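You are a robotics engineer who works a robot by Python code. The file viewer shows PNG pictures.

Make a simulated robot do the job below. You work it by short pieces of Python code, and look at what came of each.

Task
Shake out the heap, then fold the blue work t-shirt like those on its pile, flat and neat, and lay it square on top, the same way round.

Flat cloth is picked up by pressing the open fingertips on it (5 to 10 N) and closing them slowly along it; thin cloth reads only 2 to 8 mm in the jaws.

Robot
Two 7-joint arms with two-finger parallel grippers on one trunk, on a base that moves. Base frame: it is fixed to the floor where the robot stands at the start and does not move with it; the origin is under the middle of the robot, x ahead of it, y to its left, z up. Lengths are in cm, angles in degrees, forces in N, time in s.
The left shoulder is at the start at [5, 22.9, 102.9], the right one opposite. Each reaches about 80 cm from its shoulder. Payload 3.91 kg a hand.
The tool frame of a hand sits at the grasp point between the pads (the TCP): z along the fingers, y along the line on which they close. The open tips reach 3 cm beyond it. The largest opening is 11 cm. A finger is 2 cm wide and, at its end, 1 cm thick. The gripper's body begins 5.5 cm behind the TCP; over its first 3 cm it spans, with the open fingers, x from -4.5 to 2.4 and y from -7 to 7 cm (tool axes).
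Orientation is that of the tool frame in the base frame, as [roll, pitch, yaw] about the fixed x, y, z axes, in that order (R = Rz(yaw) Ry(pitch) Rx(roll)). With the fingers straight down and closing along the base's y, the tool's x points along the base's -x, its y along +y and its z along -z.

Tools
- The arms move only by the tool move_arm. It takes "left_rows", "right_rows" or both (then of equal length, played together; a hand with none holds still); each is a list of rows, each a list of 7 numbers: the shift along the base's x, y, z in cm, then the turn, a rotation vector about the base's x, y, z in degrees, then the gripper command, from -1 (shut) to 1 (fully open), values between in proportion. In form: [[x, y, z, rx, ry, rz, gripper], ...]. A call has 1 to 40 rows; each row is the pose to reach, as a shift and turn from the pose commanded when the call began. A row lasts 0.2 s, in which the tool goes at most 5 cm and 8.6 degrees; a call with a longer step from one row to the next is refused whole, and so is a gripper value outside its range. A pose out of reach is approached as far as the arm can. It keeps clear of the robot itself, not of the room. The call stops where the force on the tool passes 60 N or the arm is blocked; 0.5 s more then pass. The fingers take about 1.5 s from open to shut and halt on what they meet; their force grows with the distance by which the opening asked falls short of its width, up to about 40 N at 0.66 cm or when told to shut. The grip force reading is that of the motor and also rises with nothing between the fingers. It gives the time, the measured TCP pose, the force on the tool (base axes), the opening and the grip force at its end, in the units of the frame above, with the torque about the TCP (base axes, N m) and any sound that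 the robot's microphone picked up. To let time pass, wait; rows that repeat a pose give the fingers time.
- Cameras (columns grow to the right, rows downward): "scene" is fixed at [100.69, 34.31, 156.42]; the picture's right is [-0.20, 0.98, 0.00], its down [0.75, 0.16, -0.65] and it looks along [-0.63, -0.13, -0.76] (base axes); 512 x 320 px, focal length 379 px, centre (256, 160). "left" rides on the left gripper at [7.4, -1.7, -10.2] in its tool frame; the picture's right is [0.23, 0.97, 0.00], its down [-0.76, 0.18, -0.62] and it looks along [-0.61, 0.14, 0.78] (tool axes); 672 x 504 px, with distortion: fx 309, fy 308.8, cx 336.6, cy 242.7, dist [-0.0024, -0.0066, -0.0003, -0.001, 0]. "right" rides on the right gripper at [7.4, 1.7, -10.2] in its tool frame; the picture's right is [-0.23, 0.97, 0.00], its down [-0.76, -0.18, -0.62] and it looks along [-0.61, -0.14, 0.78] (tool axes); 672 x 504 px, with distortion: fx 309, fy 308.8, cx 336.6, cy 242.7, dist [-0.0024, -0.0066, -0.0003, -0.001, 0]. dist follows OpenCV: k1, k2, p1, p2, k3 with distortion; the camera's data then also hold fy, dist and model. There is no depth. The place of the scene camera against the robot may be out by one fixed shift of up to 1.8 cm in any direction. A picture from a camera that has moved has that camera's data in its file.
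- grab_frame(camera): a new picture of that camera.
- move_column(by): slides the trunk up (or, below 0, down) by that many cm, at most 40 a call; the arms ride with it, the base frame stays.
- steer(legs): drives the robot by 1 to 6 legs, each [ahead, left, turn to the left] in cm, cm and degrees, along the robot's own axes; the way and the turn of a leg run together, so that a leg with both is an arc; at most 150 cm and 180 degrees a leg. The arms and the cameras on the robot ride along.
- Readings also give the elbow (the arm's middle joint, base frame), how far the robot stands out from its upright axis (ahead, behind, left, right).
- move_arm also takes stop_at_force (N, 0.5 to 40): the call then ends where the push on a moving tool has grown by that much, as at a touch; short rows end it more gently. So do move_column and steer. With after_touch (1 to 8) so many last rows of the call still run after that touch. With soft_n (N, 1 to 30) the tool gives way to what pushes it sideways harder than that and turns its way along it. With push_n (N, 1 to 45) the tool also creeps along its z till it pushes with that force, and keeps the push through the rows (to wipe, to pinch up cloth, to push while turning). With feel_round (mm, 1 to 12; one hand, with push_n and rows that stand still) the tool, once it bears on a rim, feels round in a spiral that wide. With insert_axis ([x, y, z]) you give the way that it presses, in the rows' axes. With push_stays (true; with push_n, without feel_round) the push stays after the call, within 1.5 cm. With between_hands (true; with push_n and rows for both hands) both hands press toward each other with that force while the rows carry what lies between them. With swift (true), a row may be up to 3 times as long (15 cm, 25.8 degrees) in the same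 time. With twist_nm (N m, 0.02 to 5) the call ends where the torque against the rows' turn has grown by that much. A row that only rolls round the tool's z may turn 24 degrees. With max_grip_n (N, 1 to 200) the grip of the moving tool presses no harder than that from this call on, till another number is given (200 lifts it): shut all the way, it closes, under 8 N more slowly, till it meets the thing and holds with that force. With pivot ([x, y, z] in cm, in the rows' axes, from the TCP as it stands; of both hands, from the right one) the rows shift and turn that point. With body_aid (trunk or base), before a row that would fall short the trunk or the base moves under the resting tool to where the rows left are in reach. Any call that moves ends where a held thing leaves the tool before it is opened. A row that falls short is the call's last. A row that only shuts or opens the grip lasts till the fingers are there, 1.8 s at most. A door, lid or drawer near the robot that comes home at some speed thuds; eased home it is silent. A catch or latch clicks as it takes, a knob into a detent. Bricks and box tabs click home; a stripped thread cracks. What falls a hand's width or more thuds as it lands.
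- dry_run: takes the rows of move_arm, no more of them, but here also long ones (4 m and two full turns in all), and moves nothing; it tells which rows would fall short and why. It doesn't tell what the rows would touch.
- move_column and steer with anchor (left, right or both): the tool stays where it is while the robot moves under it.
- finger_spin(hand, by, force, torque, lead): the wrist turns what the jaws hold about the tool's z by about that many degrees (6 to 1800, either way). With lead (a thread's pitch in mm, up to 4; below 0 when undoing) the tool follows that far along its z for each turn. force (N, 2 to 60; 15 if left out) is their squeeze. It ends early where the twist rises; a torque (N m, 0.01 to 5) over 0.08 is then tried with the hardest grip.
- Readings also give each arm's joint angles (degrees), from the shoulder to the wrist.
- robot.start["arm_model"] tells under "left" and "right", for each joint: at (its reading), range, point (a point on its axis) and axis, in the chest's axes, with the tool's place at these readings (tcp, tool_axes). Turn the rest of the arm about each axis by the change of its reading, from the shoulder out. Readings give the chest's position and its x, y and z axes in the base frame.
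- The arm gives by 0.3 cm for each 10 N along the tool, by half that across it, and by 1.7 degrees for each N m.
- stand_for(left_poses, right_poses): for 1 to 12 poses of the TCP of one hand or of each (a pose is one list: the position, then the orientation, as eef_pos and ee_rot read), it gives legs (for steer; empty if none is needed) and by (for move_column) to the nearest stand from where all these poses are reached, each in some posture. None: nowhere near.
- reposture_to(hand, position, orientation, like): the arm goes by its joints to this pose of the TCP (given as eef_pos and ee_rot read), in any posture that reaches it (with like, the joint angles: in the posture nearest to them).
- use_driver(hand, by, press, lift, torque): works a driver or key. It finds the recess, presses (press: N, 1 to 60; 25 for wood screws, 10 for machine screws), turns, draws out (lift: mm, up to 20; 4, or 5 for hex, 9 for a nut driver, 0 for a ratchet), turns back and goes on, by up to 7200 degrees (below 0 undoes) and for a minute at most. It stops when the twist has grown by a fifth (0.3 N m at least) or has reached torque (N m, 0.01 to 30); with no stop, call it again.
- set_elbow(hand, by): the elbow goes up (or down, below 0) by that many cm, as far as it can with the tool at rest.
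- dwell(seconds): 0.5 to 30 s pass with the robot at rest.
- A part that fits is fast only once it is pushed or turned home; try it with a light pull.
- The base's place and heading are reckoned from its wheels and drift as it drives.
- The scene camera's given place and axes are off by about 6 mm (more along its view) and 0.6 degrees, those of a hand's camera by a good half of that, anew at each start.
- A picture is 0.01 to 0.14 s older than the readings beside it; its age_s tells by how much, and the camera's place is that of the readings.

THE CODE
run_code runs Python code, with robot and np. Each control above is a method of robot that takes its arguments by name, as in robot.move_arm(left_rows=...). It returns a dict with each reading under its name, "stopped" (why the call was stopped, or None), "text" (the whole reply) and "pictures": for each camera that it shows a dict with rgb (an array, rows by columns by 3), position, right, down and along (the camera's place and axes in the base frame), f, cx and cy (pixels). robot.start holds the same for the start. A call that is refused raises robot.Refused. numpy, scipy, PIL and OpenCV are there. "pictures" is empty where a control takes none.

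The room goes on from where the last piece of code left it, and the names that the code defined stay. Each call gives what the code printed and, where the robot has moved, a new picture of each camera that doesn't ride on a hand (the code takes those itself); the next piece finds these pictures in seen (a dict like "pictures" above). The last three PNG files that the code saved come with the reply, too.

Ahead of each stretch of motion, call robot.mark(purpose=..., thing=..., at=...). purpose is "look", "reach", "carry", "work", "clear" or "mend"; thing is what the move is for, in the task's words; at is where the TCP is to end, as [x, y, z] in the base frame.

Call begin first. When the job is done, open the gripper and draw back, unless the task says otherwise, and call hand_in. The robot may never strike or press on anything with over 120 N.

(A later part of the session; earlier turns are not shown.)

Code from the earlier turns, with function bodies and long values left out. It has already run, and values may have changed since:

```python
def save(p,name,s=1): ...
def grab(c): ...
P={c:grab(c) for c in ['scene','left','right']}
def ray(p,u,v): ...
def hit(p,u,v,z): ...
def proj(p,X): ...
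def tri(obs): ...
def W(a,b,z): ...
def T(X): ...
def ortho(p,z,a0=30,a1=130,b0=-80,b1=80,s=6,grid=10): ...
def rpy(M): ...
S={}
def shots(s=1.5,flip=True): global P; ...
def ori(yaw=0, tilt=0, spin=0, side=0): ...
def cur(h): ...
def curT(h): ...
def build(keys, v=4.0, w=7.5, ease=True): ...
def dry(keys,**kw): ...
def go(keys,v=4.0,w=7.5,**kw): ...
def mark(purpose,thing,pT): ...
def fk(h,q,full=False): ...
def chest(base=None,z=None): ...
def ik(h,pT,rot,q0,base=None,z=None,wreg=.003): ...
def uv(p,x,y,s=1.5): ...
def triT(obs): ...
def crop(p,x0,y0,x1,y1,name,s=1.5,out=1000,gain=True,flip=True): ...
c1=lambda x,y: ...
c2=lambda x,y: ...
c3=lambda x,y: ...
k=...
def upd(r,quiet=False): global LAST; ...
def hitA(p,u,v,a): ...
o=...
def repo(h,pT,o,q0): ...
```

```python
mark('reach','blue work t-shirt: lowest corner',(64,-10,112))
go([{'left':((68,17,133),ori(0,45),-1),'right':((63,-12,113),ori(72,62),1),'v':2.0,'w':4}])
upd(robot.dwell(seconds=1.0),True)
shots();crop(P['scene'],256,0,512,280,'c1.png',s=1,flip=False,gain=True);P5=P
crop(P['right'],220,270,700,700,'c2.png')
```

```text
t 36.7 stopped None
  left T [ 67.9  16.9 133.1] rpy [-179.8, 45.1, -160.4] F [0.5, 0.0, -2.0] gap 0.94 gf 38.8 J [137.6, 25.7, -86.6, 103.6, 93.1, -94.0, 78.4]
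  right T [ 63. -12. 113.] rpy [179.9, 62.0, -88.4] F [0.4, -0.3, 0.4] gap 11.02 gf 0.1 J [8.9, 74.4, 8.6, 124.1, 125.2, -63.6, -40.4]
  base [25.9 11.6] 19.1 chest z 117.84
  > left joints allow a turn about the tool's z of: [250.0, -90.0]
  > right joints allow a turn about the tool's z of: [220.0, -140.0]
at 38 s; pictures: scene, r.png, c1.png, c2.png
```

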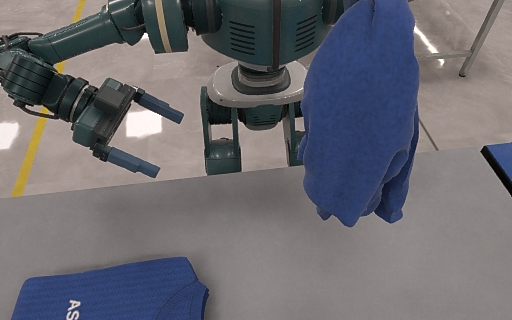

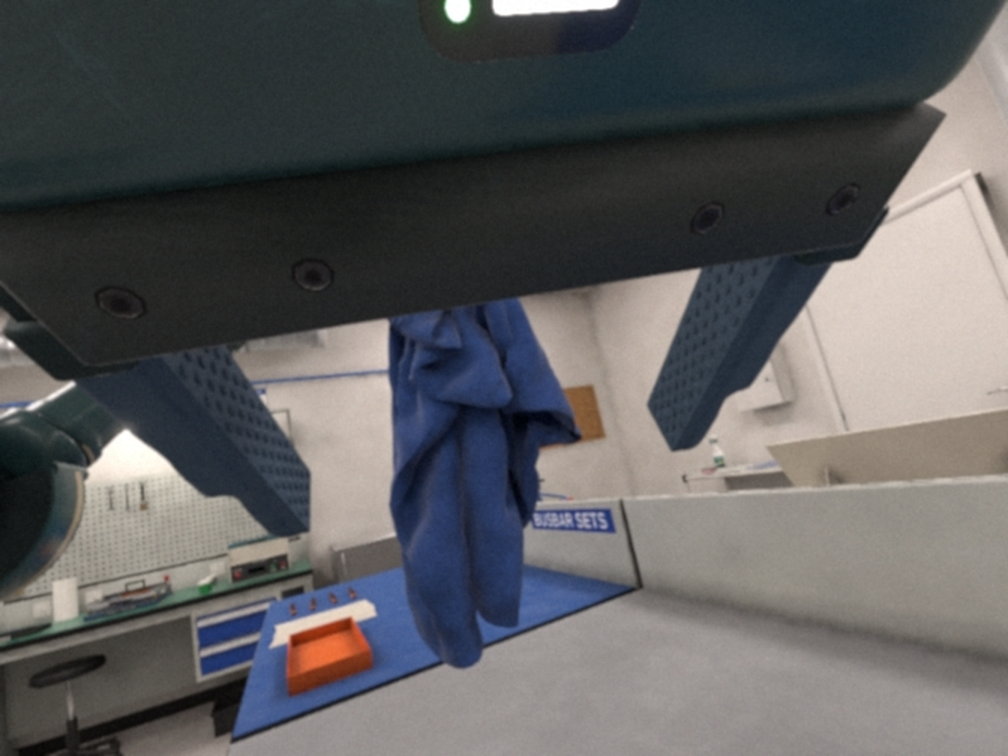

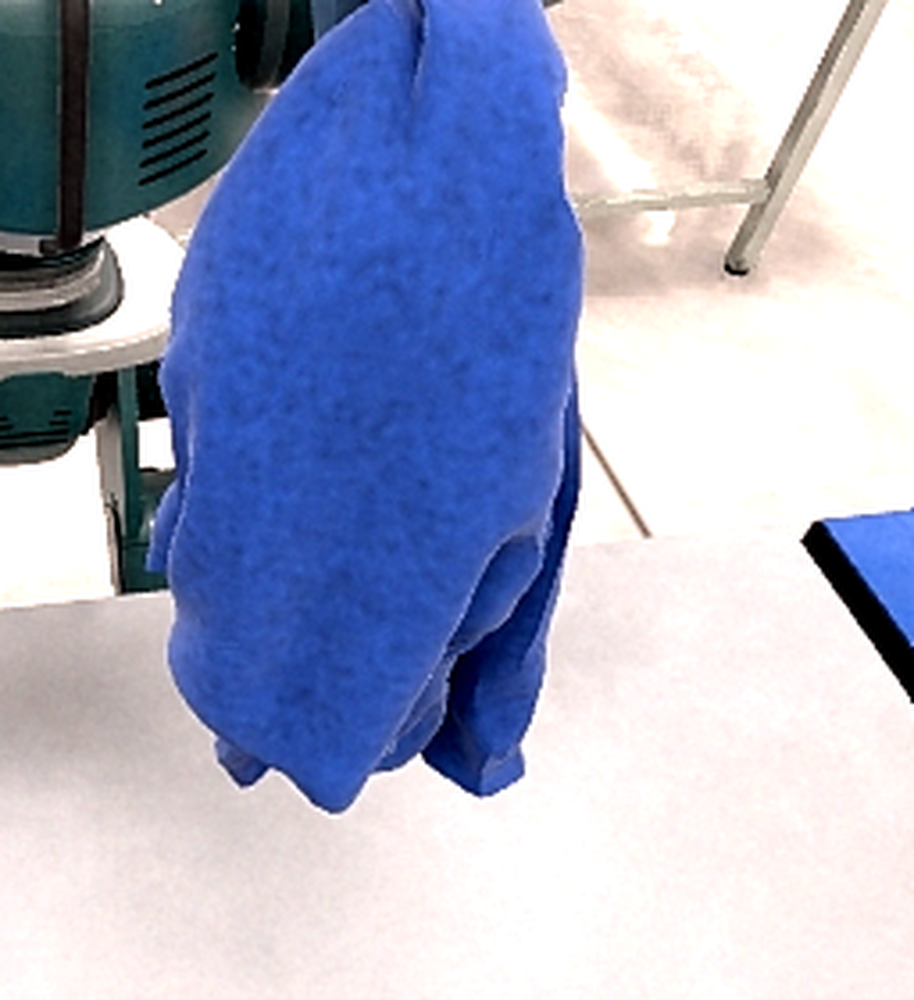

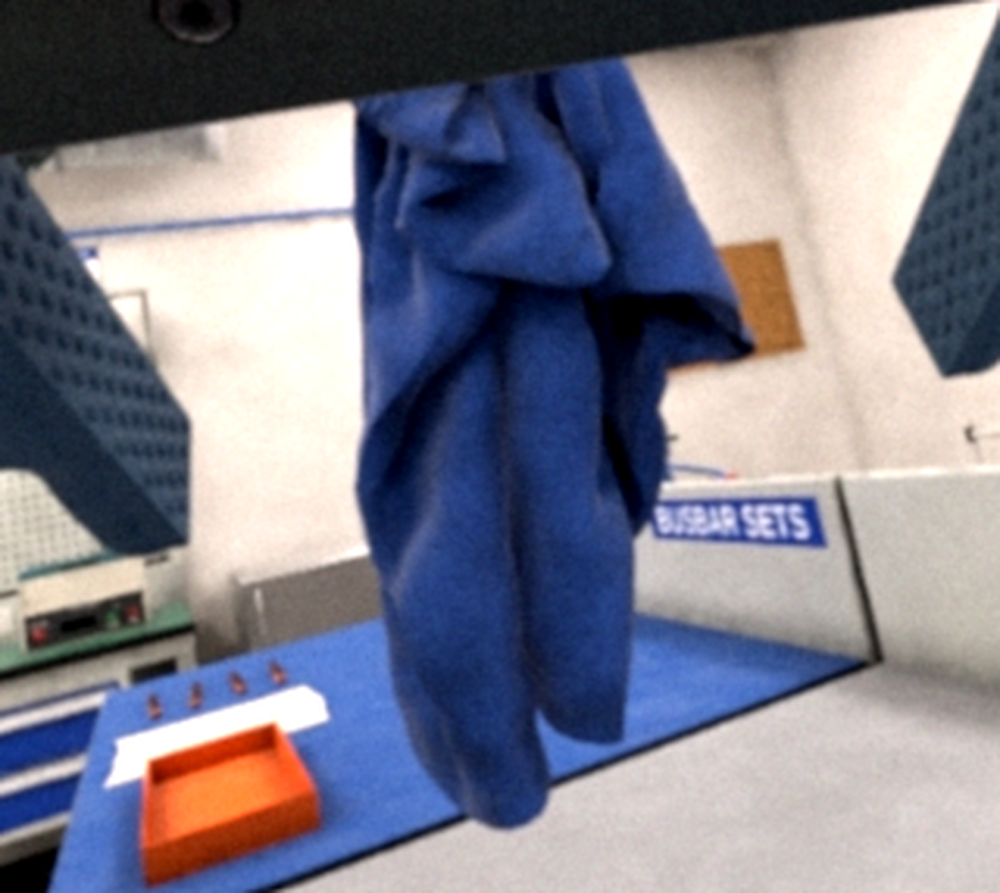

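```python
r5=P5['right'];s5=P5['scene']
for a,b in(((460,666),(324,220)),((512,626),(392,222)),((580,437),(350,226)),((460,666),(392,222)),((508,402),(299,159))):
    print(triT([uv(r5,*a),(s5,*b)]))
```

```text
(array([69.7, 17.2, 95.4]), [1.49, 1.49])
(array([75.8, 26.9, 96.2]), [1.99, 1.99])
(array([ 83. ,  14.4, 113.1]), [0.21, 0.21])
(array([71.7, 30.4, 91.8]), [0.28, 0.28])
(array([ 73.7,   9.3, 116.6]), [0.17, 0.17])
at 38 s; pictures: none, as the robot has not moved
```

```python
mark('reach','blue work t-shirt: lowest corner',(67,2,102))
k=[{'right':((67,2,102),ori(72,58),1)}]
go(k)
shots();crop(P['scene'],256,0,512,280,'c1.png',s=1,flip=False,gain=True);P6=P
crop(P['right'],220,230,700,700,'c2.png')
```

```text
t 39.9 stopped None
  left T [ 68.   16.9 133. ] rpy [-179.8, 45.2, -160.4] F [0.7, -0.1, -1.9] gap 0.94 gf 38.7 J [137.5, 25.7, -86.6, 103.6, 93.1, -93.9, 78.4]
  right T [ 66.9   2.  102. ] rpy [-179.9, 58.1, -88.7] F [-0.2, 0.0, 0.1] gap 11.02 gf 0.0 J [34.6, 50.8, -36.2, 124.8, 85.0, -56.2, -21.1]
  base [25.9 11.6] 19.1 chest z 117.84
  > right joints allow a turn about the tool's z of: [190.0, -150.0]
at 40 s; pictures: scene, r.png, c1.png, c2.png
```

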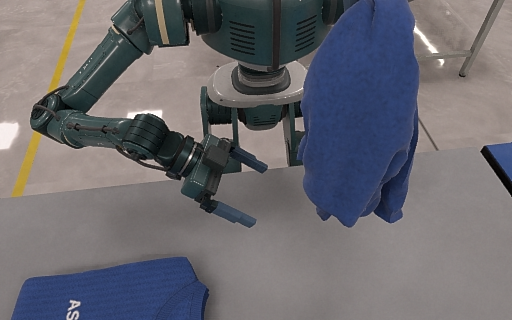

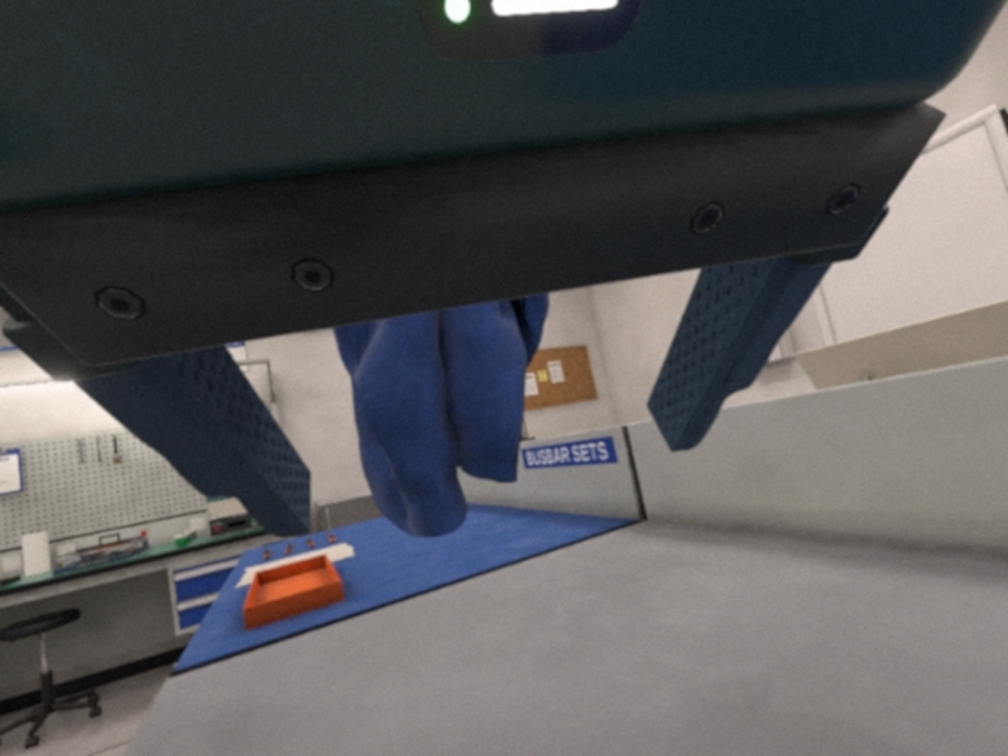

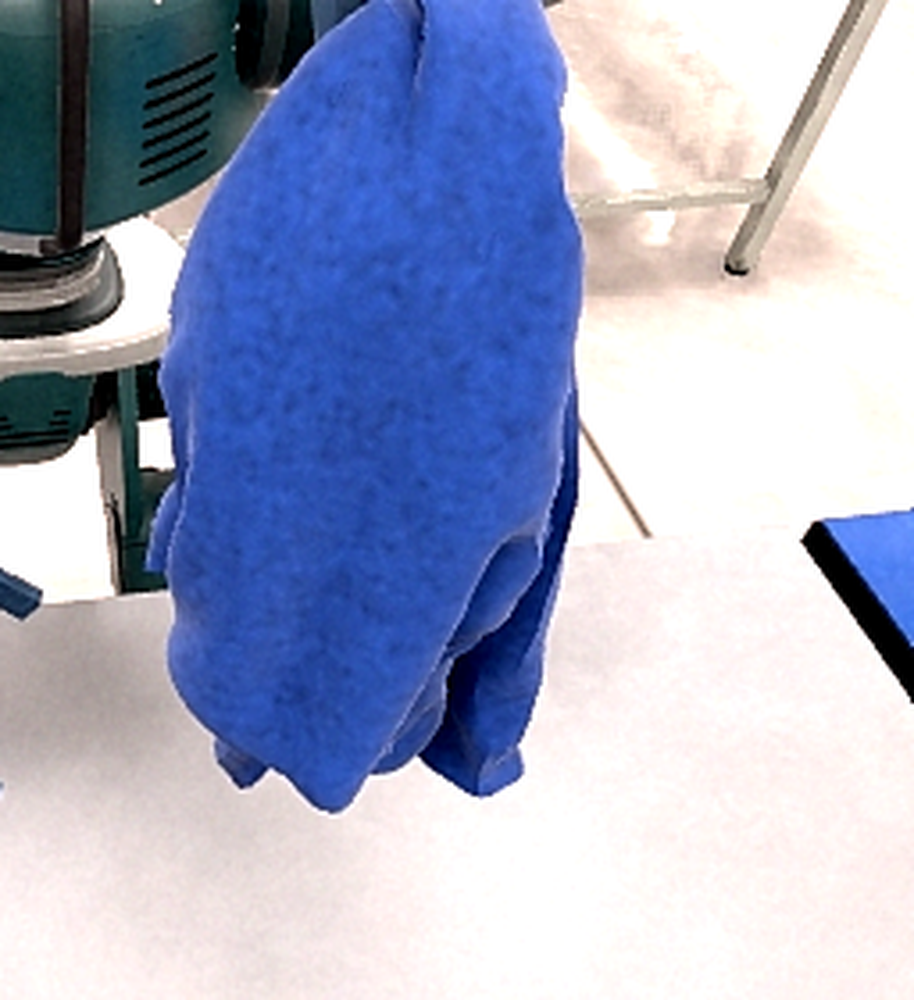

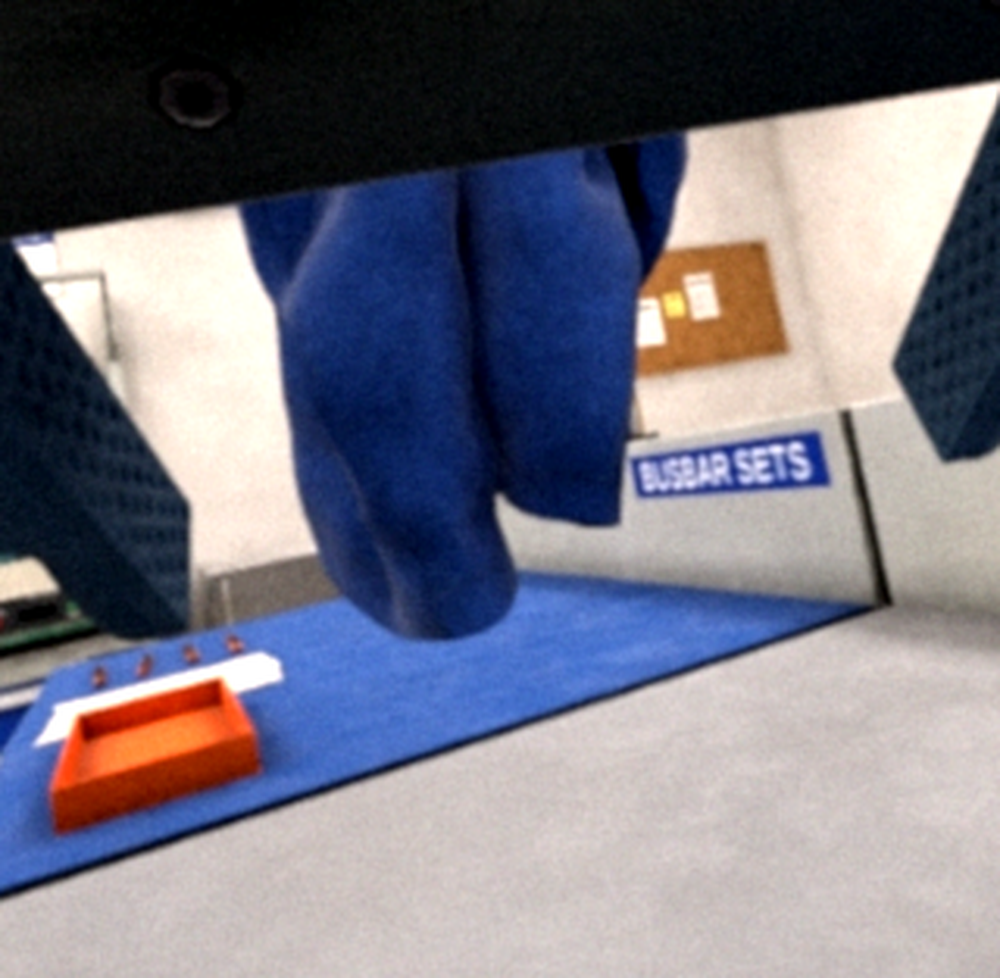

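```python
r6=P6['right']
for a,b in(((463,667),(430,536)),((517,625),(515,481)),((478,612),(458,466)),((482,648),(466,508))):
    X,e=triT([uv(r5,*a),uv(r6,*b)]);print(X,e,proj(s5,W(*X)).round(0))
```

```text
[68.2 16.  96.7] [0.16, 0.16] [319. 203.]
[73.3 15.1 98.6] [0.01, 0.01] [322. 221.]
[ 70.7  17.1 100. ] [0.04, 0.04] [330. 203.]
[70.  15.3 97.8] [0.06, 0.06] [318. 208.]
at 40 s; pictures: none, as the robot has not moved
```

```python
mark('reach','blue work t-shirt: lowest corner',(72.8,14.8,101))
go([{'right':((71.6,9,102.5),ori(78,65),-0.15)},{'right':((72.8,14.8,101),ori(78,65),-0.15),'v':2}])
shots();
```

```text
t 41.9 stopped None
  left T [ 68.   16.9 133. ] rpy [-179.8, 45.2, -160.4] F [0.7, -0.3, -2.0] gap 0.94 gf 38.4 J [137.5, 25.7, -86.6, 103.6, 93.1, -93.9, 78.4]
  right T [ 72.8  14.8 101. ] rpy [179.7, 64.9, -82.6] F [0.3, -0.4, 0.2] gap 4.64 gf 0.0 J [44.0, 25.6, -46.8, 104.0, 79.5, -54.1, -28.1]
  base [25.9 11.6] 19.1 chest z 117.84
  > right joints allow a turn about the tool's z of: [210.0, -140.0]
at 42 s; pictures: scene, l.png, r.png
```

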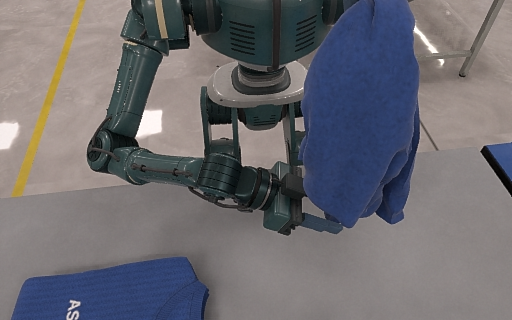

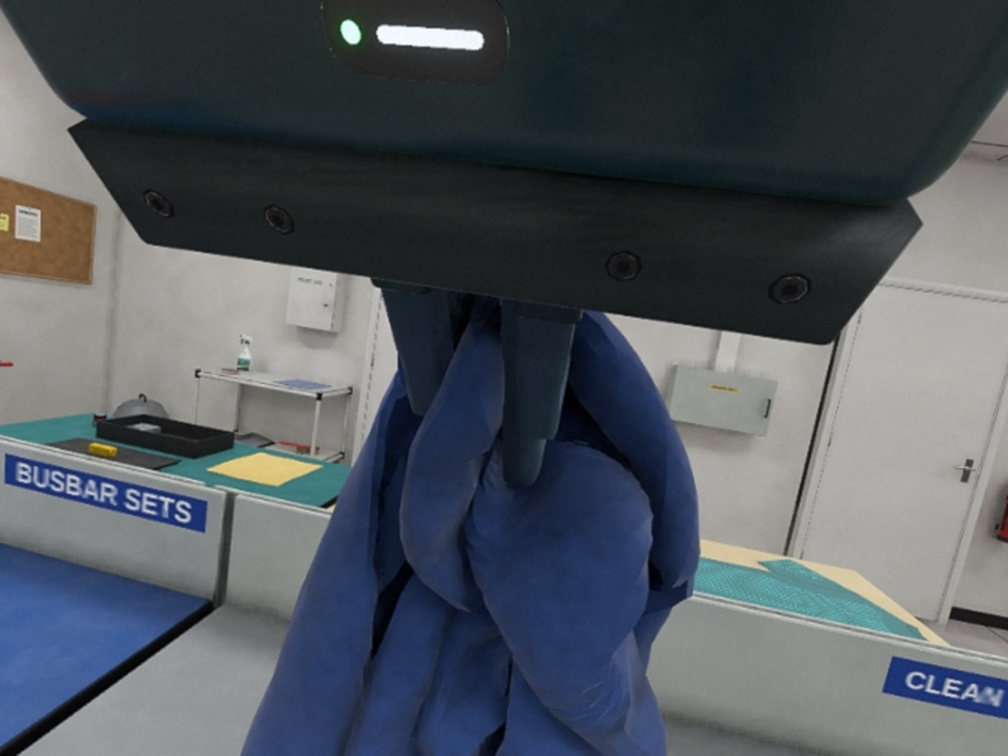

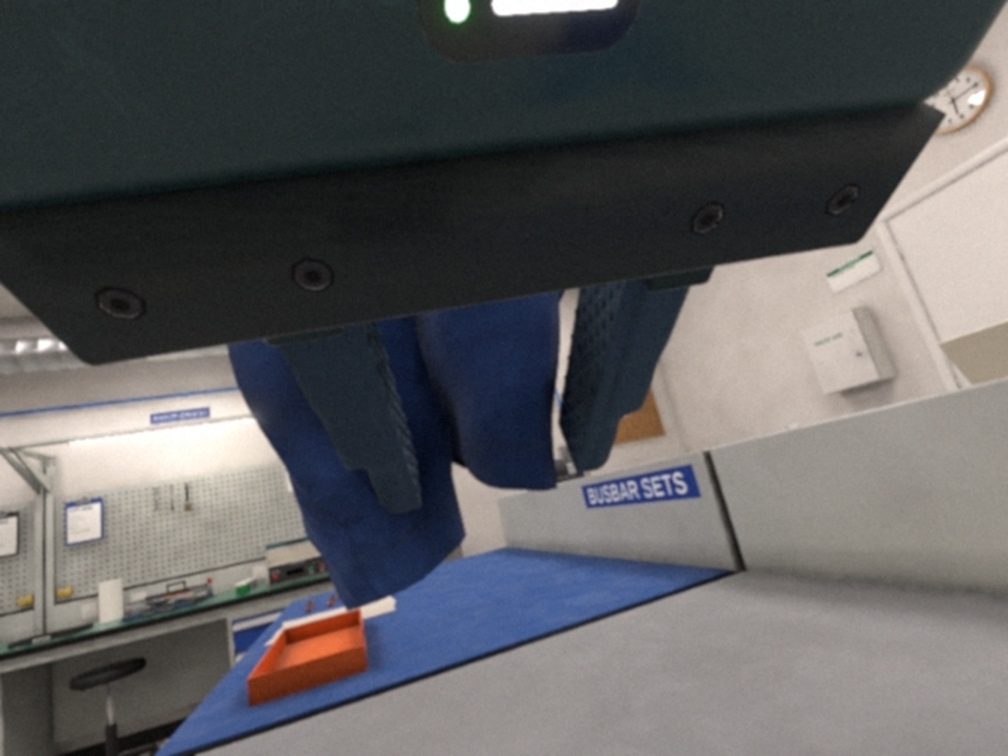

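```python
print(triT([uv(P['right'],555,487),uv(r6,515,481),uv(r5,517,625)]))
go([{'right':((73.4,17,101),None,-0.15),'v':1.2},{'right':(None,None,-1)}])
shots();
```

```text
(array([73.5, 15. , 98.6]), [0.41, 0.21, 0.2])
t 45.4 stopped None
  left T [ 68.   16.9 133. ] rpy [-179.8, 45.2, -160.4] F [0.3, -0.1, -2.0] gap 0.94 gf 38.9 J [137.5, 25.7, -86.6, 103.6, 93.1, -93.9, 78.4]
  right T [ 73.4  17.  101. ] rpy [179.7, 64.9, -82.6] F [0.2, -0.3, 0.3] gap 0.29 gf 40.3 J [45.6, 22.0, -48.4, 101.1, 77.3, -53.7, -27.1]
  base [25.9 11.6] 19.1 chest z 117.84
  > right joints allow a turn about the tool's z of: [210.0, -140.0]
at 46 s; pictures: scene, l.png, r.png
```

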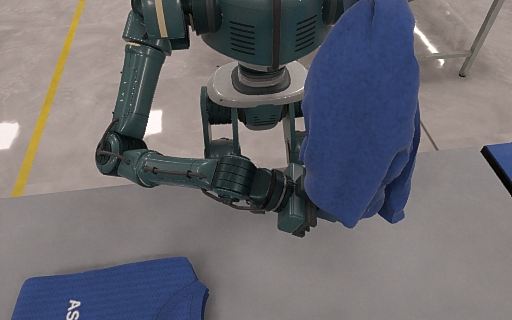

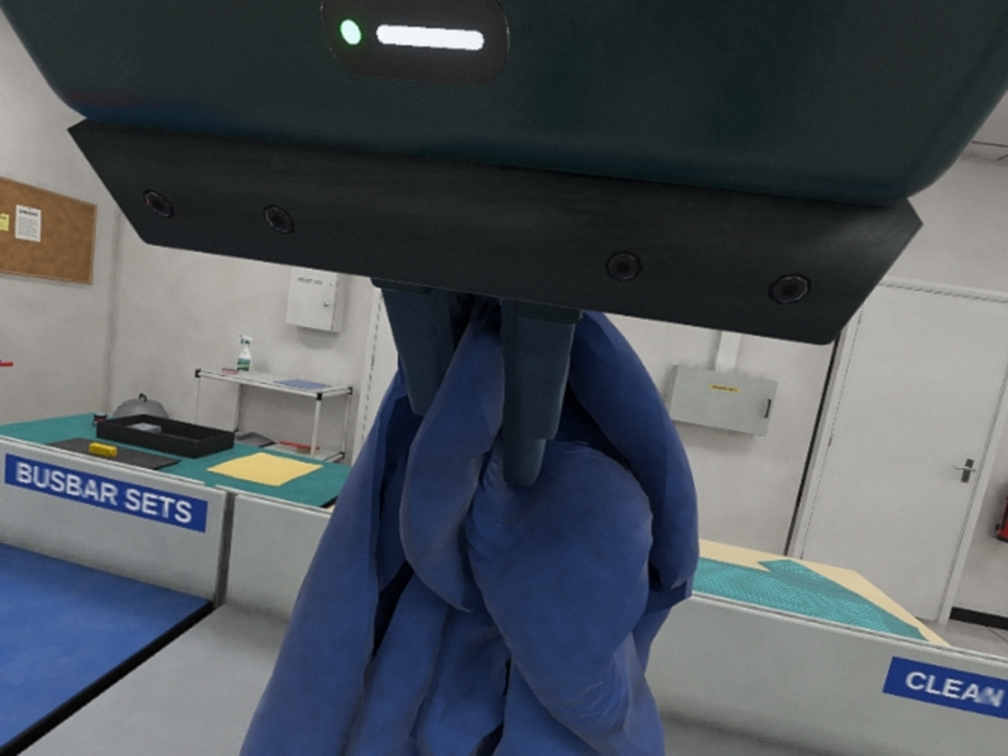

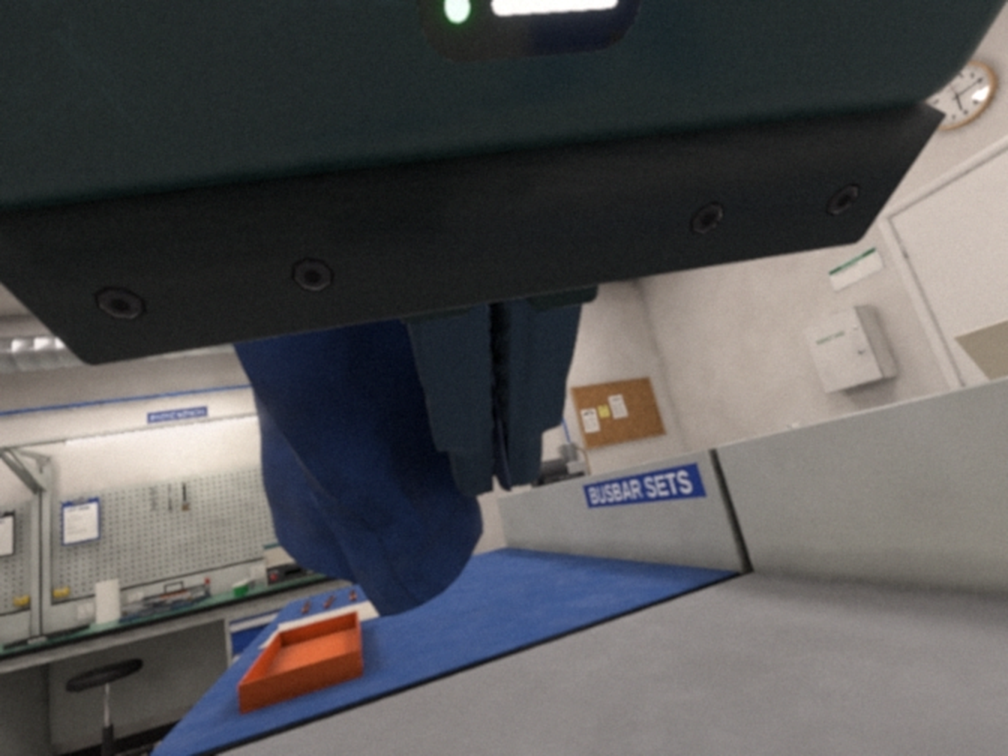

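```python
k=[{'right':((72,6,108),ori(70,70),-1),'left':((68,24,130),ori(-10,45),-1)},
   {'right':((70,3,128),ori(50,72),-1),'left':((68,31,125),ori(-25,45),-1)},
   {'right':((68,8,146),ori(35,80),-1),'left':((68,32,124),ori(-35,45),-1)}]
dry(k+[{'left':(None,None,1),'n':4},{'right':((66,12,172),ori(25,100),-1),'left':((64,46,118),ori(-65,55),1)}])
```

```text
DRY: every row is in reach
at 46 s; pictures: scene
```

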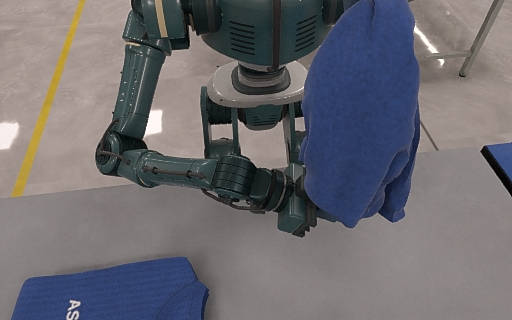

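```python
mark('work','blue work t-shirt: shake out, hang it by a corner',(68,8,146))
go(k)
shots();
```

```text
t 49.3 stopped None
  left T [ 68.   32.  124.1] rpy [-179.9, 45.2, 164.4] F [0.2, -1.1, 0.7] gap 0.9 gf 37.8 J [119.8, 69.2, -81.6, 122.2, 101.5, -72.4, 24.6]
  right T [ 67.9   8.1 146. ] rpy [-179.2, 79.9, -125.0] F [0.3, 0.8, -1.7] gap 0.29 gf 40.5 J [104.6, 20.8, -36.9, 107.4, 58.9, -88.6, 42.5]
  base [25.9 11.6] 19.1 chest z 117.83
  > left joints allow a turn about the tool's z of: [190.0, -150.0]
  > right joints allow a turn about the tool's z of: [160.0, -220.0]
at 49 s; pictures: scene, l.png, r.png
```

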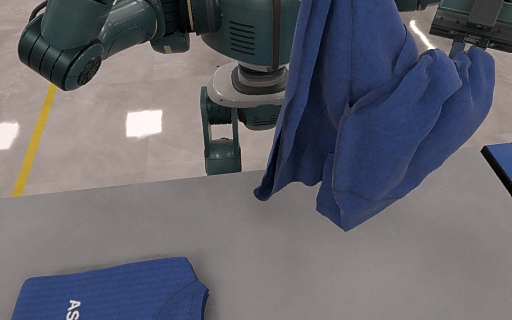

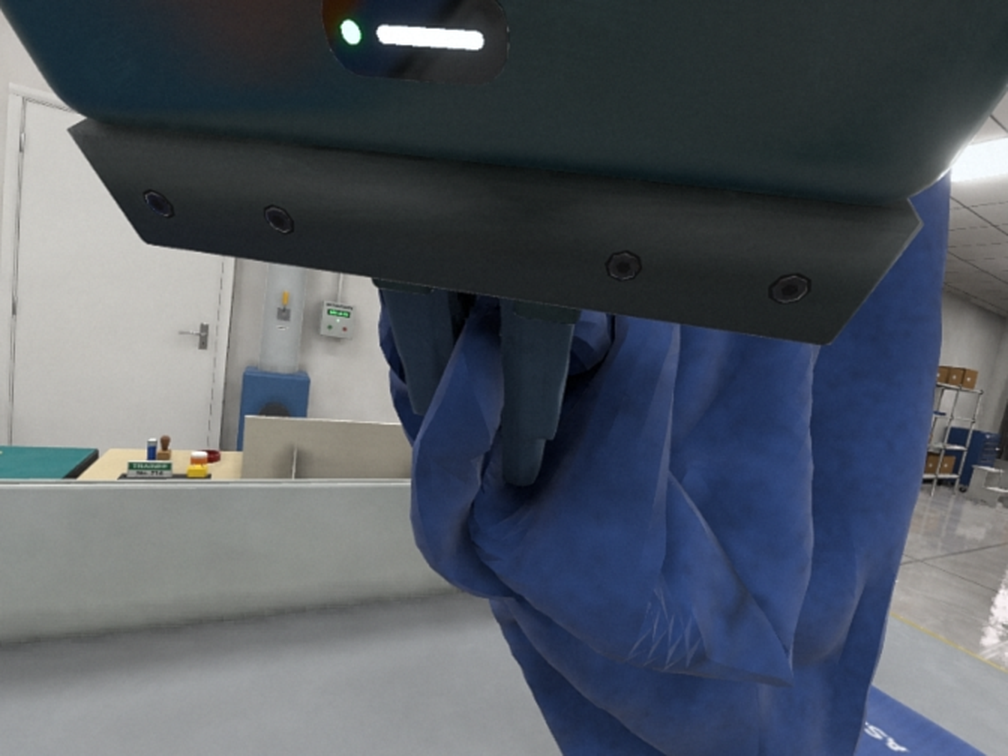

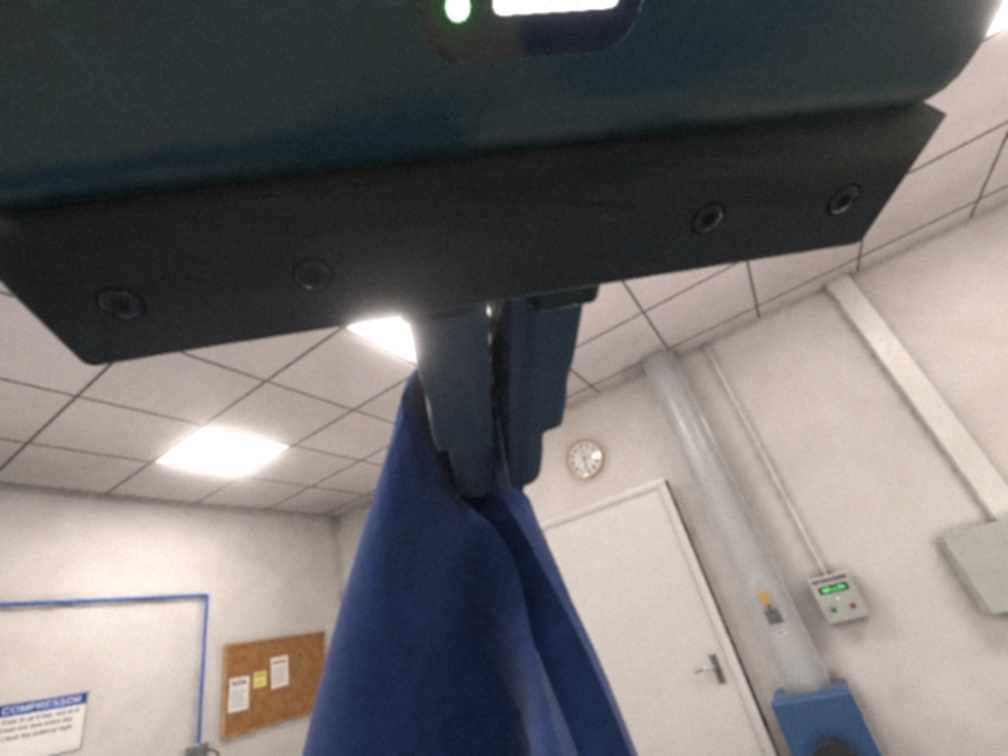

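```python
mark('work','blue work t-shirt: shake out, hang it by a corner',(66,12,172))
go([{'left':(None,None,0.6)},{'left':((65,40,126),ori(-45,40),1),'right':((67,9,156),ori(32,88),-1)},{'right':((66,12,172),ori(25,100),-1),'left':((63,50,116),ori(-70,52),1)}])
upd(robot.dwell(seconds=1.0),True)
shots();P7=P
crop(P['scene'],200,0,480,300,'c1.png',s=1,flip=False,gain=True)
```

```text
t 52.6 stopped None
  left T [ 62.9  50.  115.9] rpy [-179.9, 51.9, 129.5] F [0.0, 0.1, -0.1] gap 11.02 gf 0.0 J [105.1, 96.7, -85.4, 102.6, 137.8, -82.8, -58.2]
  right T [ 66.   12.1 172. ] rpy [-0.7, 79.7, 43.6] F [0.0, -0.1, -1.5] gap 0.29 gf 40.3 J [138.9, -0.4, -38.0, 53.6, 44.1, -73.5, 30.7]
  base [25.9 11.6] 19.1 chest z 117.83
  > left joints allow a turn about the tool's z of: [110.0, -230.0]
  > right joints allow a turn about the tool's z of: [160.0, -210.0]
at 54 s; pictures: scene, l.png, r.png, c1.png
```

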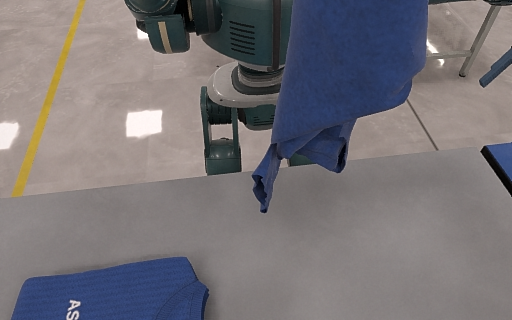

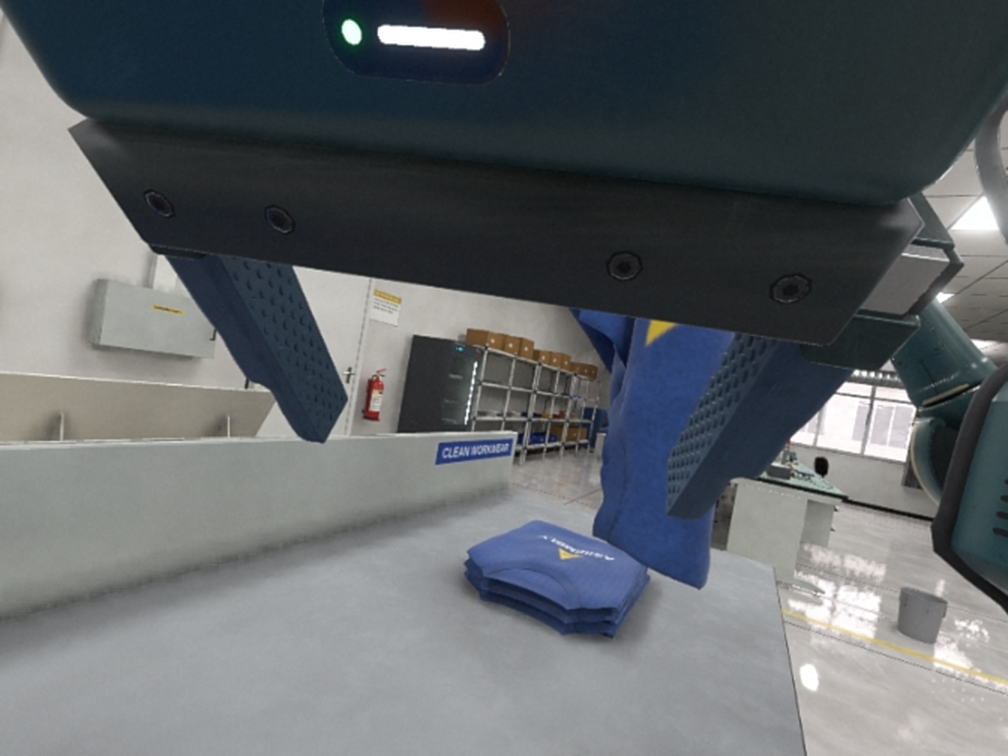

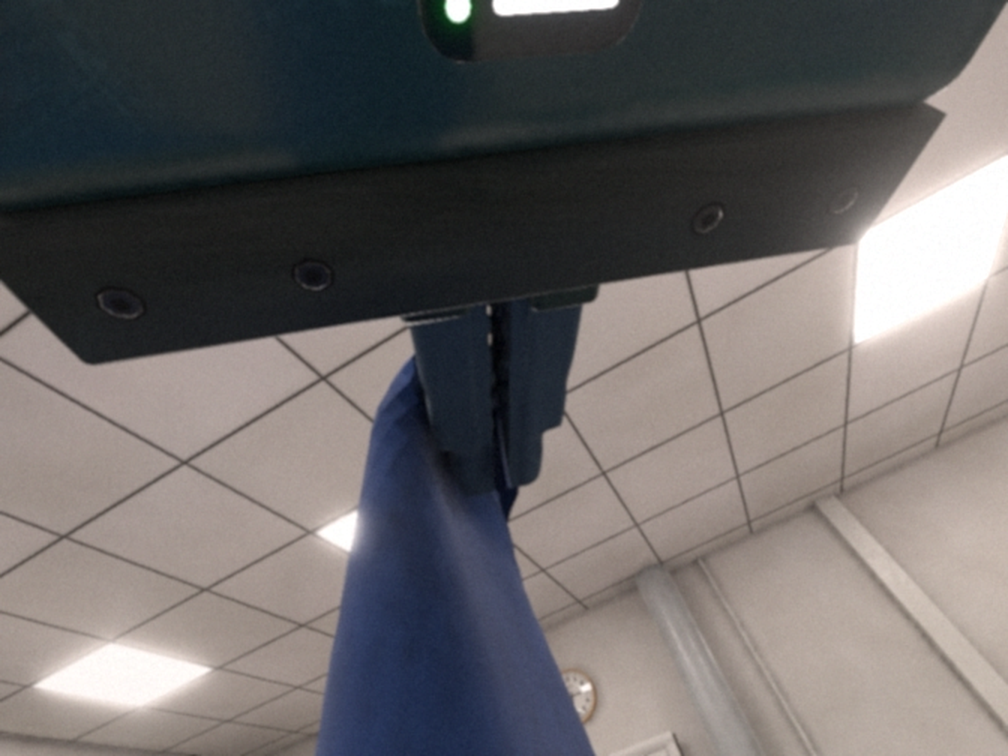

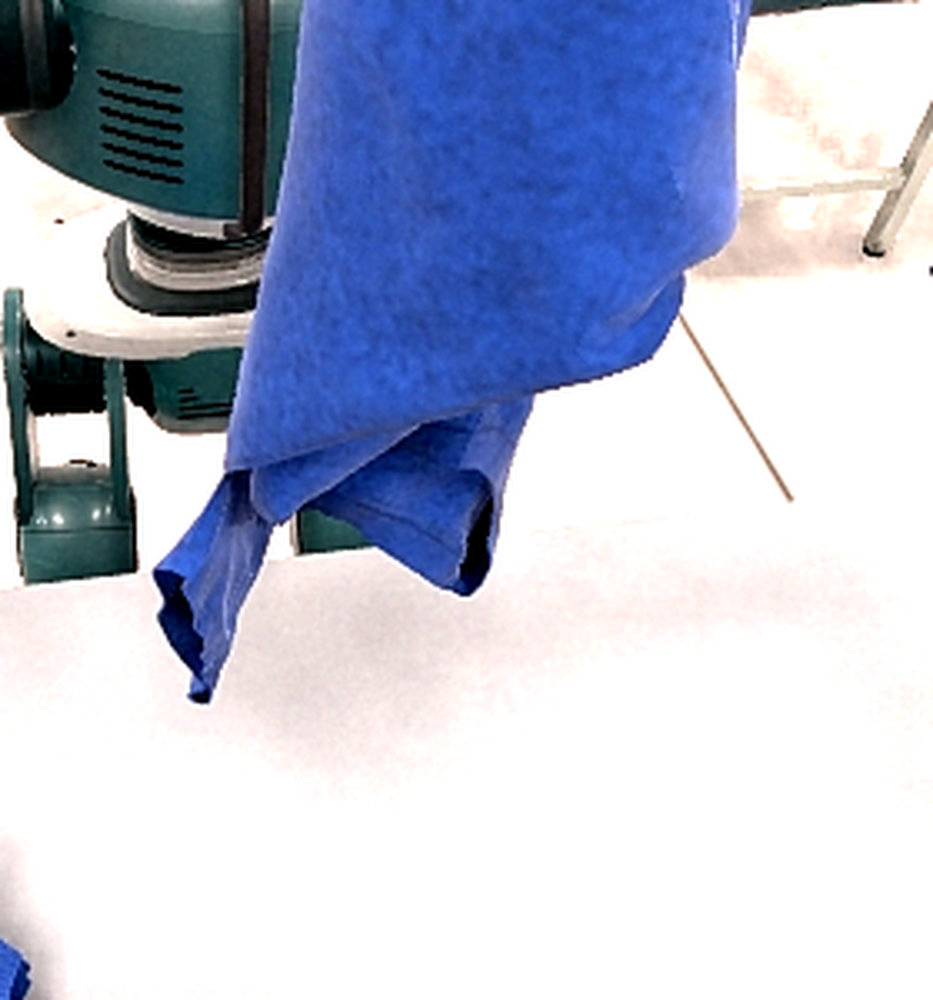

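```python
mark('reach','blue work t-shirt: other hem corner',(68,52,140))
k=[{'left':((68,52,140),ori(-80,62),1)}]
dry(k)
go(k)
upd(robot.dwell(seconds=1.0),True)
shots();P8=P
crop(P['scene'],200,0,480,300,'c1.png',s=1,flip=False,gain=True)
crop(P['left'],330,280,780,756,'c2.png')
```

```text
DRY: every row is in reach
t 55.8 stopped None
  left T [ 68.   52.1 140.1] rpy [-180.0, 61.7, 119.4] F [-0.7, -0.2, 0.2] gap 11.02 gf 0.0 J [127.7, 59.7, -80.0, 47.1, 145.5, -114.4, -51.8]
  right T [ 66.   11.9 172. ] rpy [-0.6, 79.8, 43.7] F [-0.4, -0.1, -0.9] gap 0.29 gf 39.9 J [138.6, -0.2, -38.0, 54.1, 44.1, -73.7, 30.8]
  base [25.9 11.6] 19.1 chest z 117.87
  > left joints allow a turn about the tool's z of: [120.0, -230.0]
at 57 s; pictures: scene, r.png, c1.png, c2.png
```

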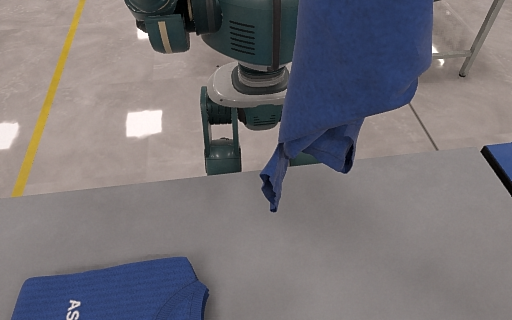

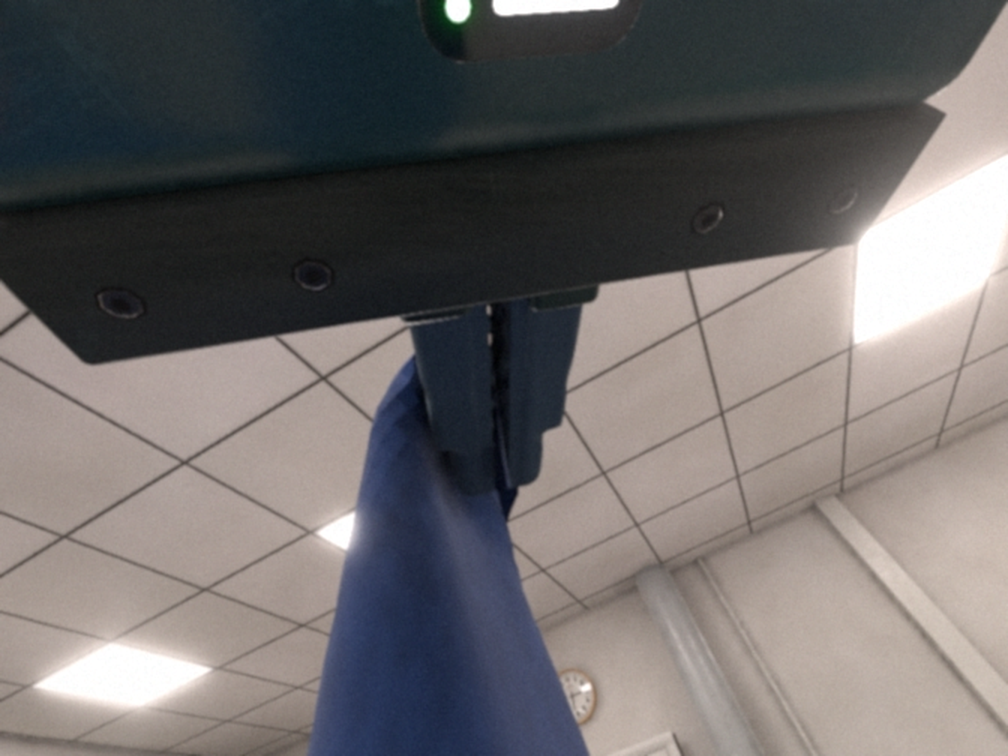

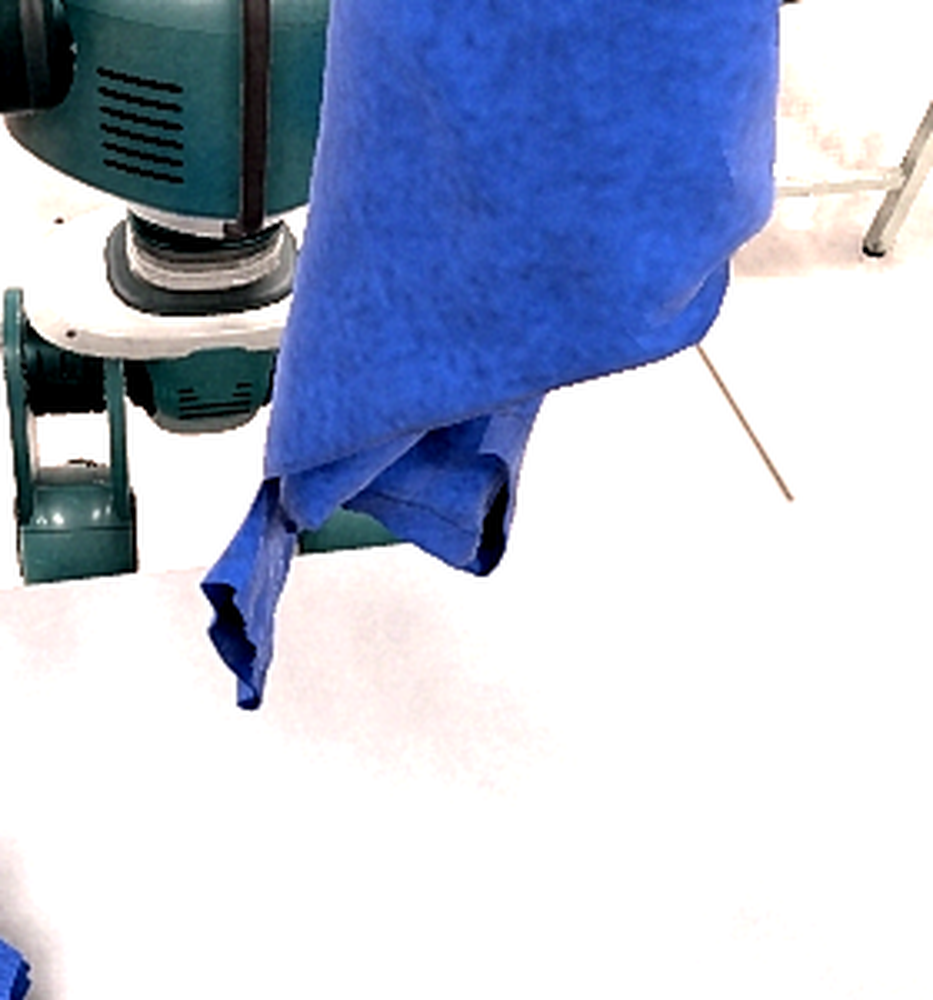

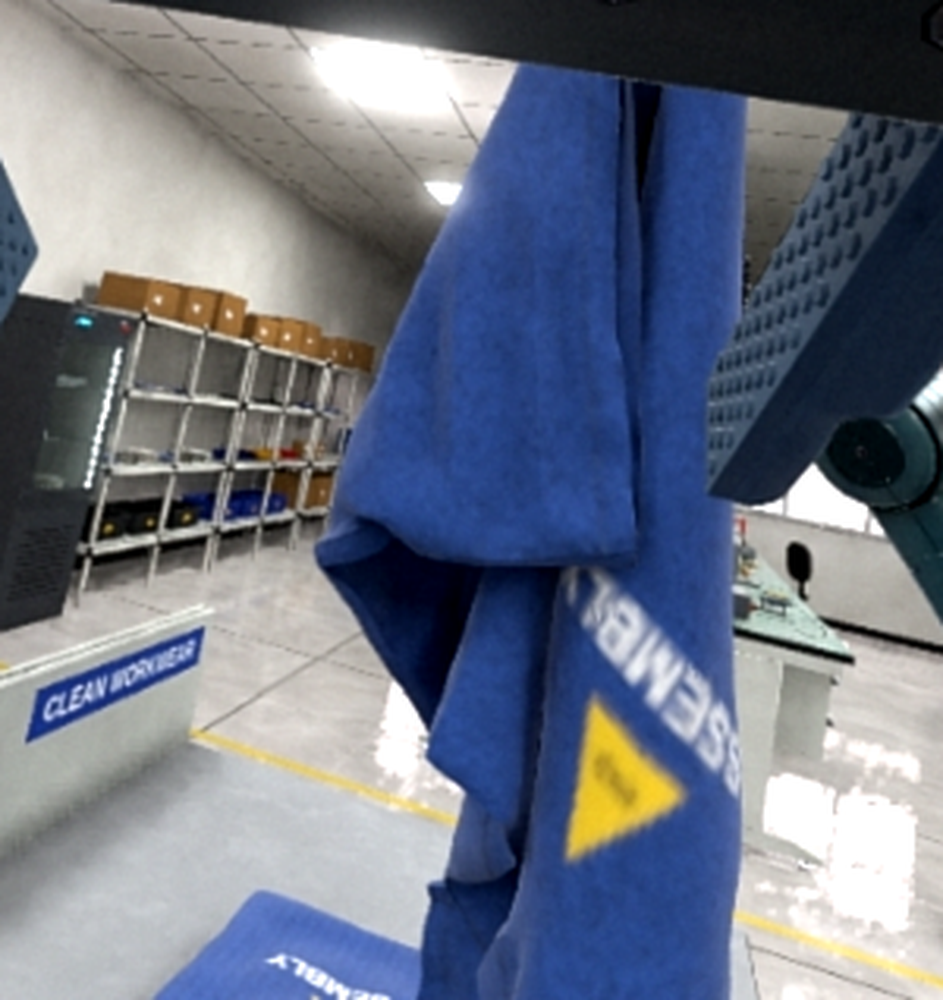

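```python
upd(robot.dwell(seconds=2.0),True)
shots();P9=P
k9=crop(P['left'],330,280,780,756,'c2.png');print(k9)
crop(P['scene'],200,0,480,300,'c1.png',s=1,flip=False,gain=True)
def hitB(p,u,v,b):
    d=T(ray(p,u,v));o=T(p['position']);return (o+d*(b-o[1])/d[1]).round(1)
for b in(15,20,25,30):
    X=hitB(*uv(P8['left'],330+633/k9,279+555/k9),b);Y=hitB(*uv(P8['left'],330+320/k9,279+550/k9),b);print(X,proj(P8['scene'],W(*X)).round(),Y,proj(P8['scene'],W(*Y)).round())
print(triT([uv(P8['left'],330+568/k9,279+860/k9),uv(P7['left'],646,346)]))
```

```text
2.0964360587002098
[ 64.2  15.  134. ] [342.   2.] [ 79.2  15.  130.7] [377. 105.]
[ 64.2  20.  134.5] [383.  -5.] [ 77.6  20.  131.5] [420.  85.]
[ 64.2  25.  134.9] [424. -11.] [ 76.1  25.  132.3] [462.  66.]
[ 64.2  30.  135.4] [464. -17.] [ 74.6  30.  133.1] [502.  48.]
(array([ 65.3,  20.7, 122.4]), [0.45, 0.45])
at 60 s; pictures: scene, r.png, c2.png, c1.png
```

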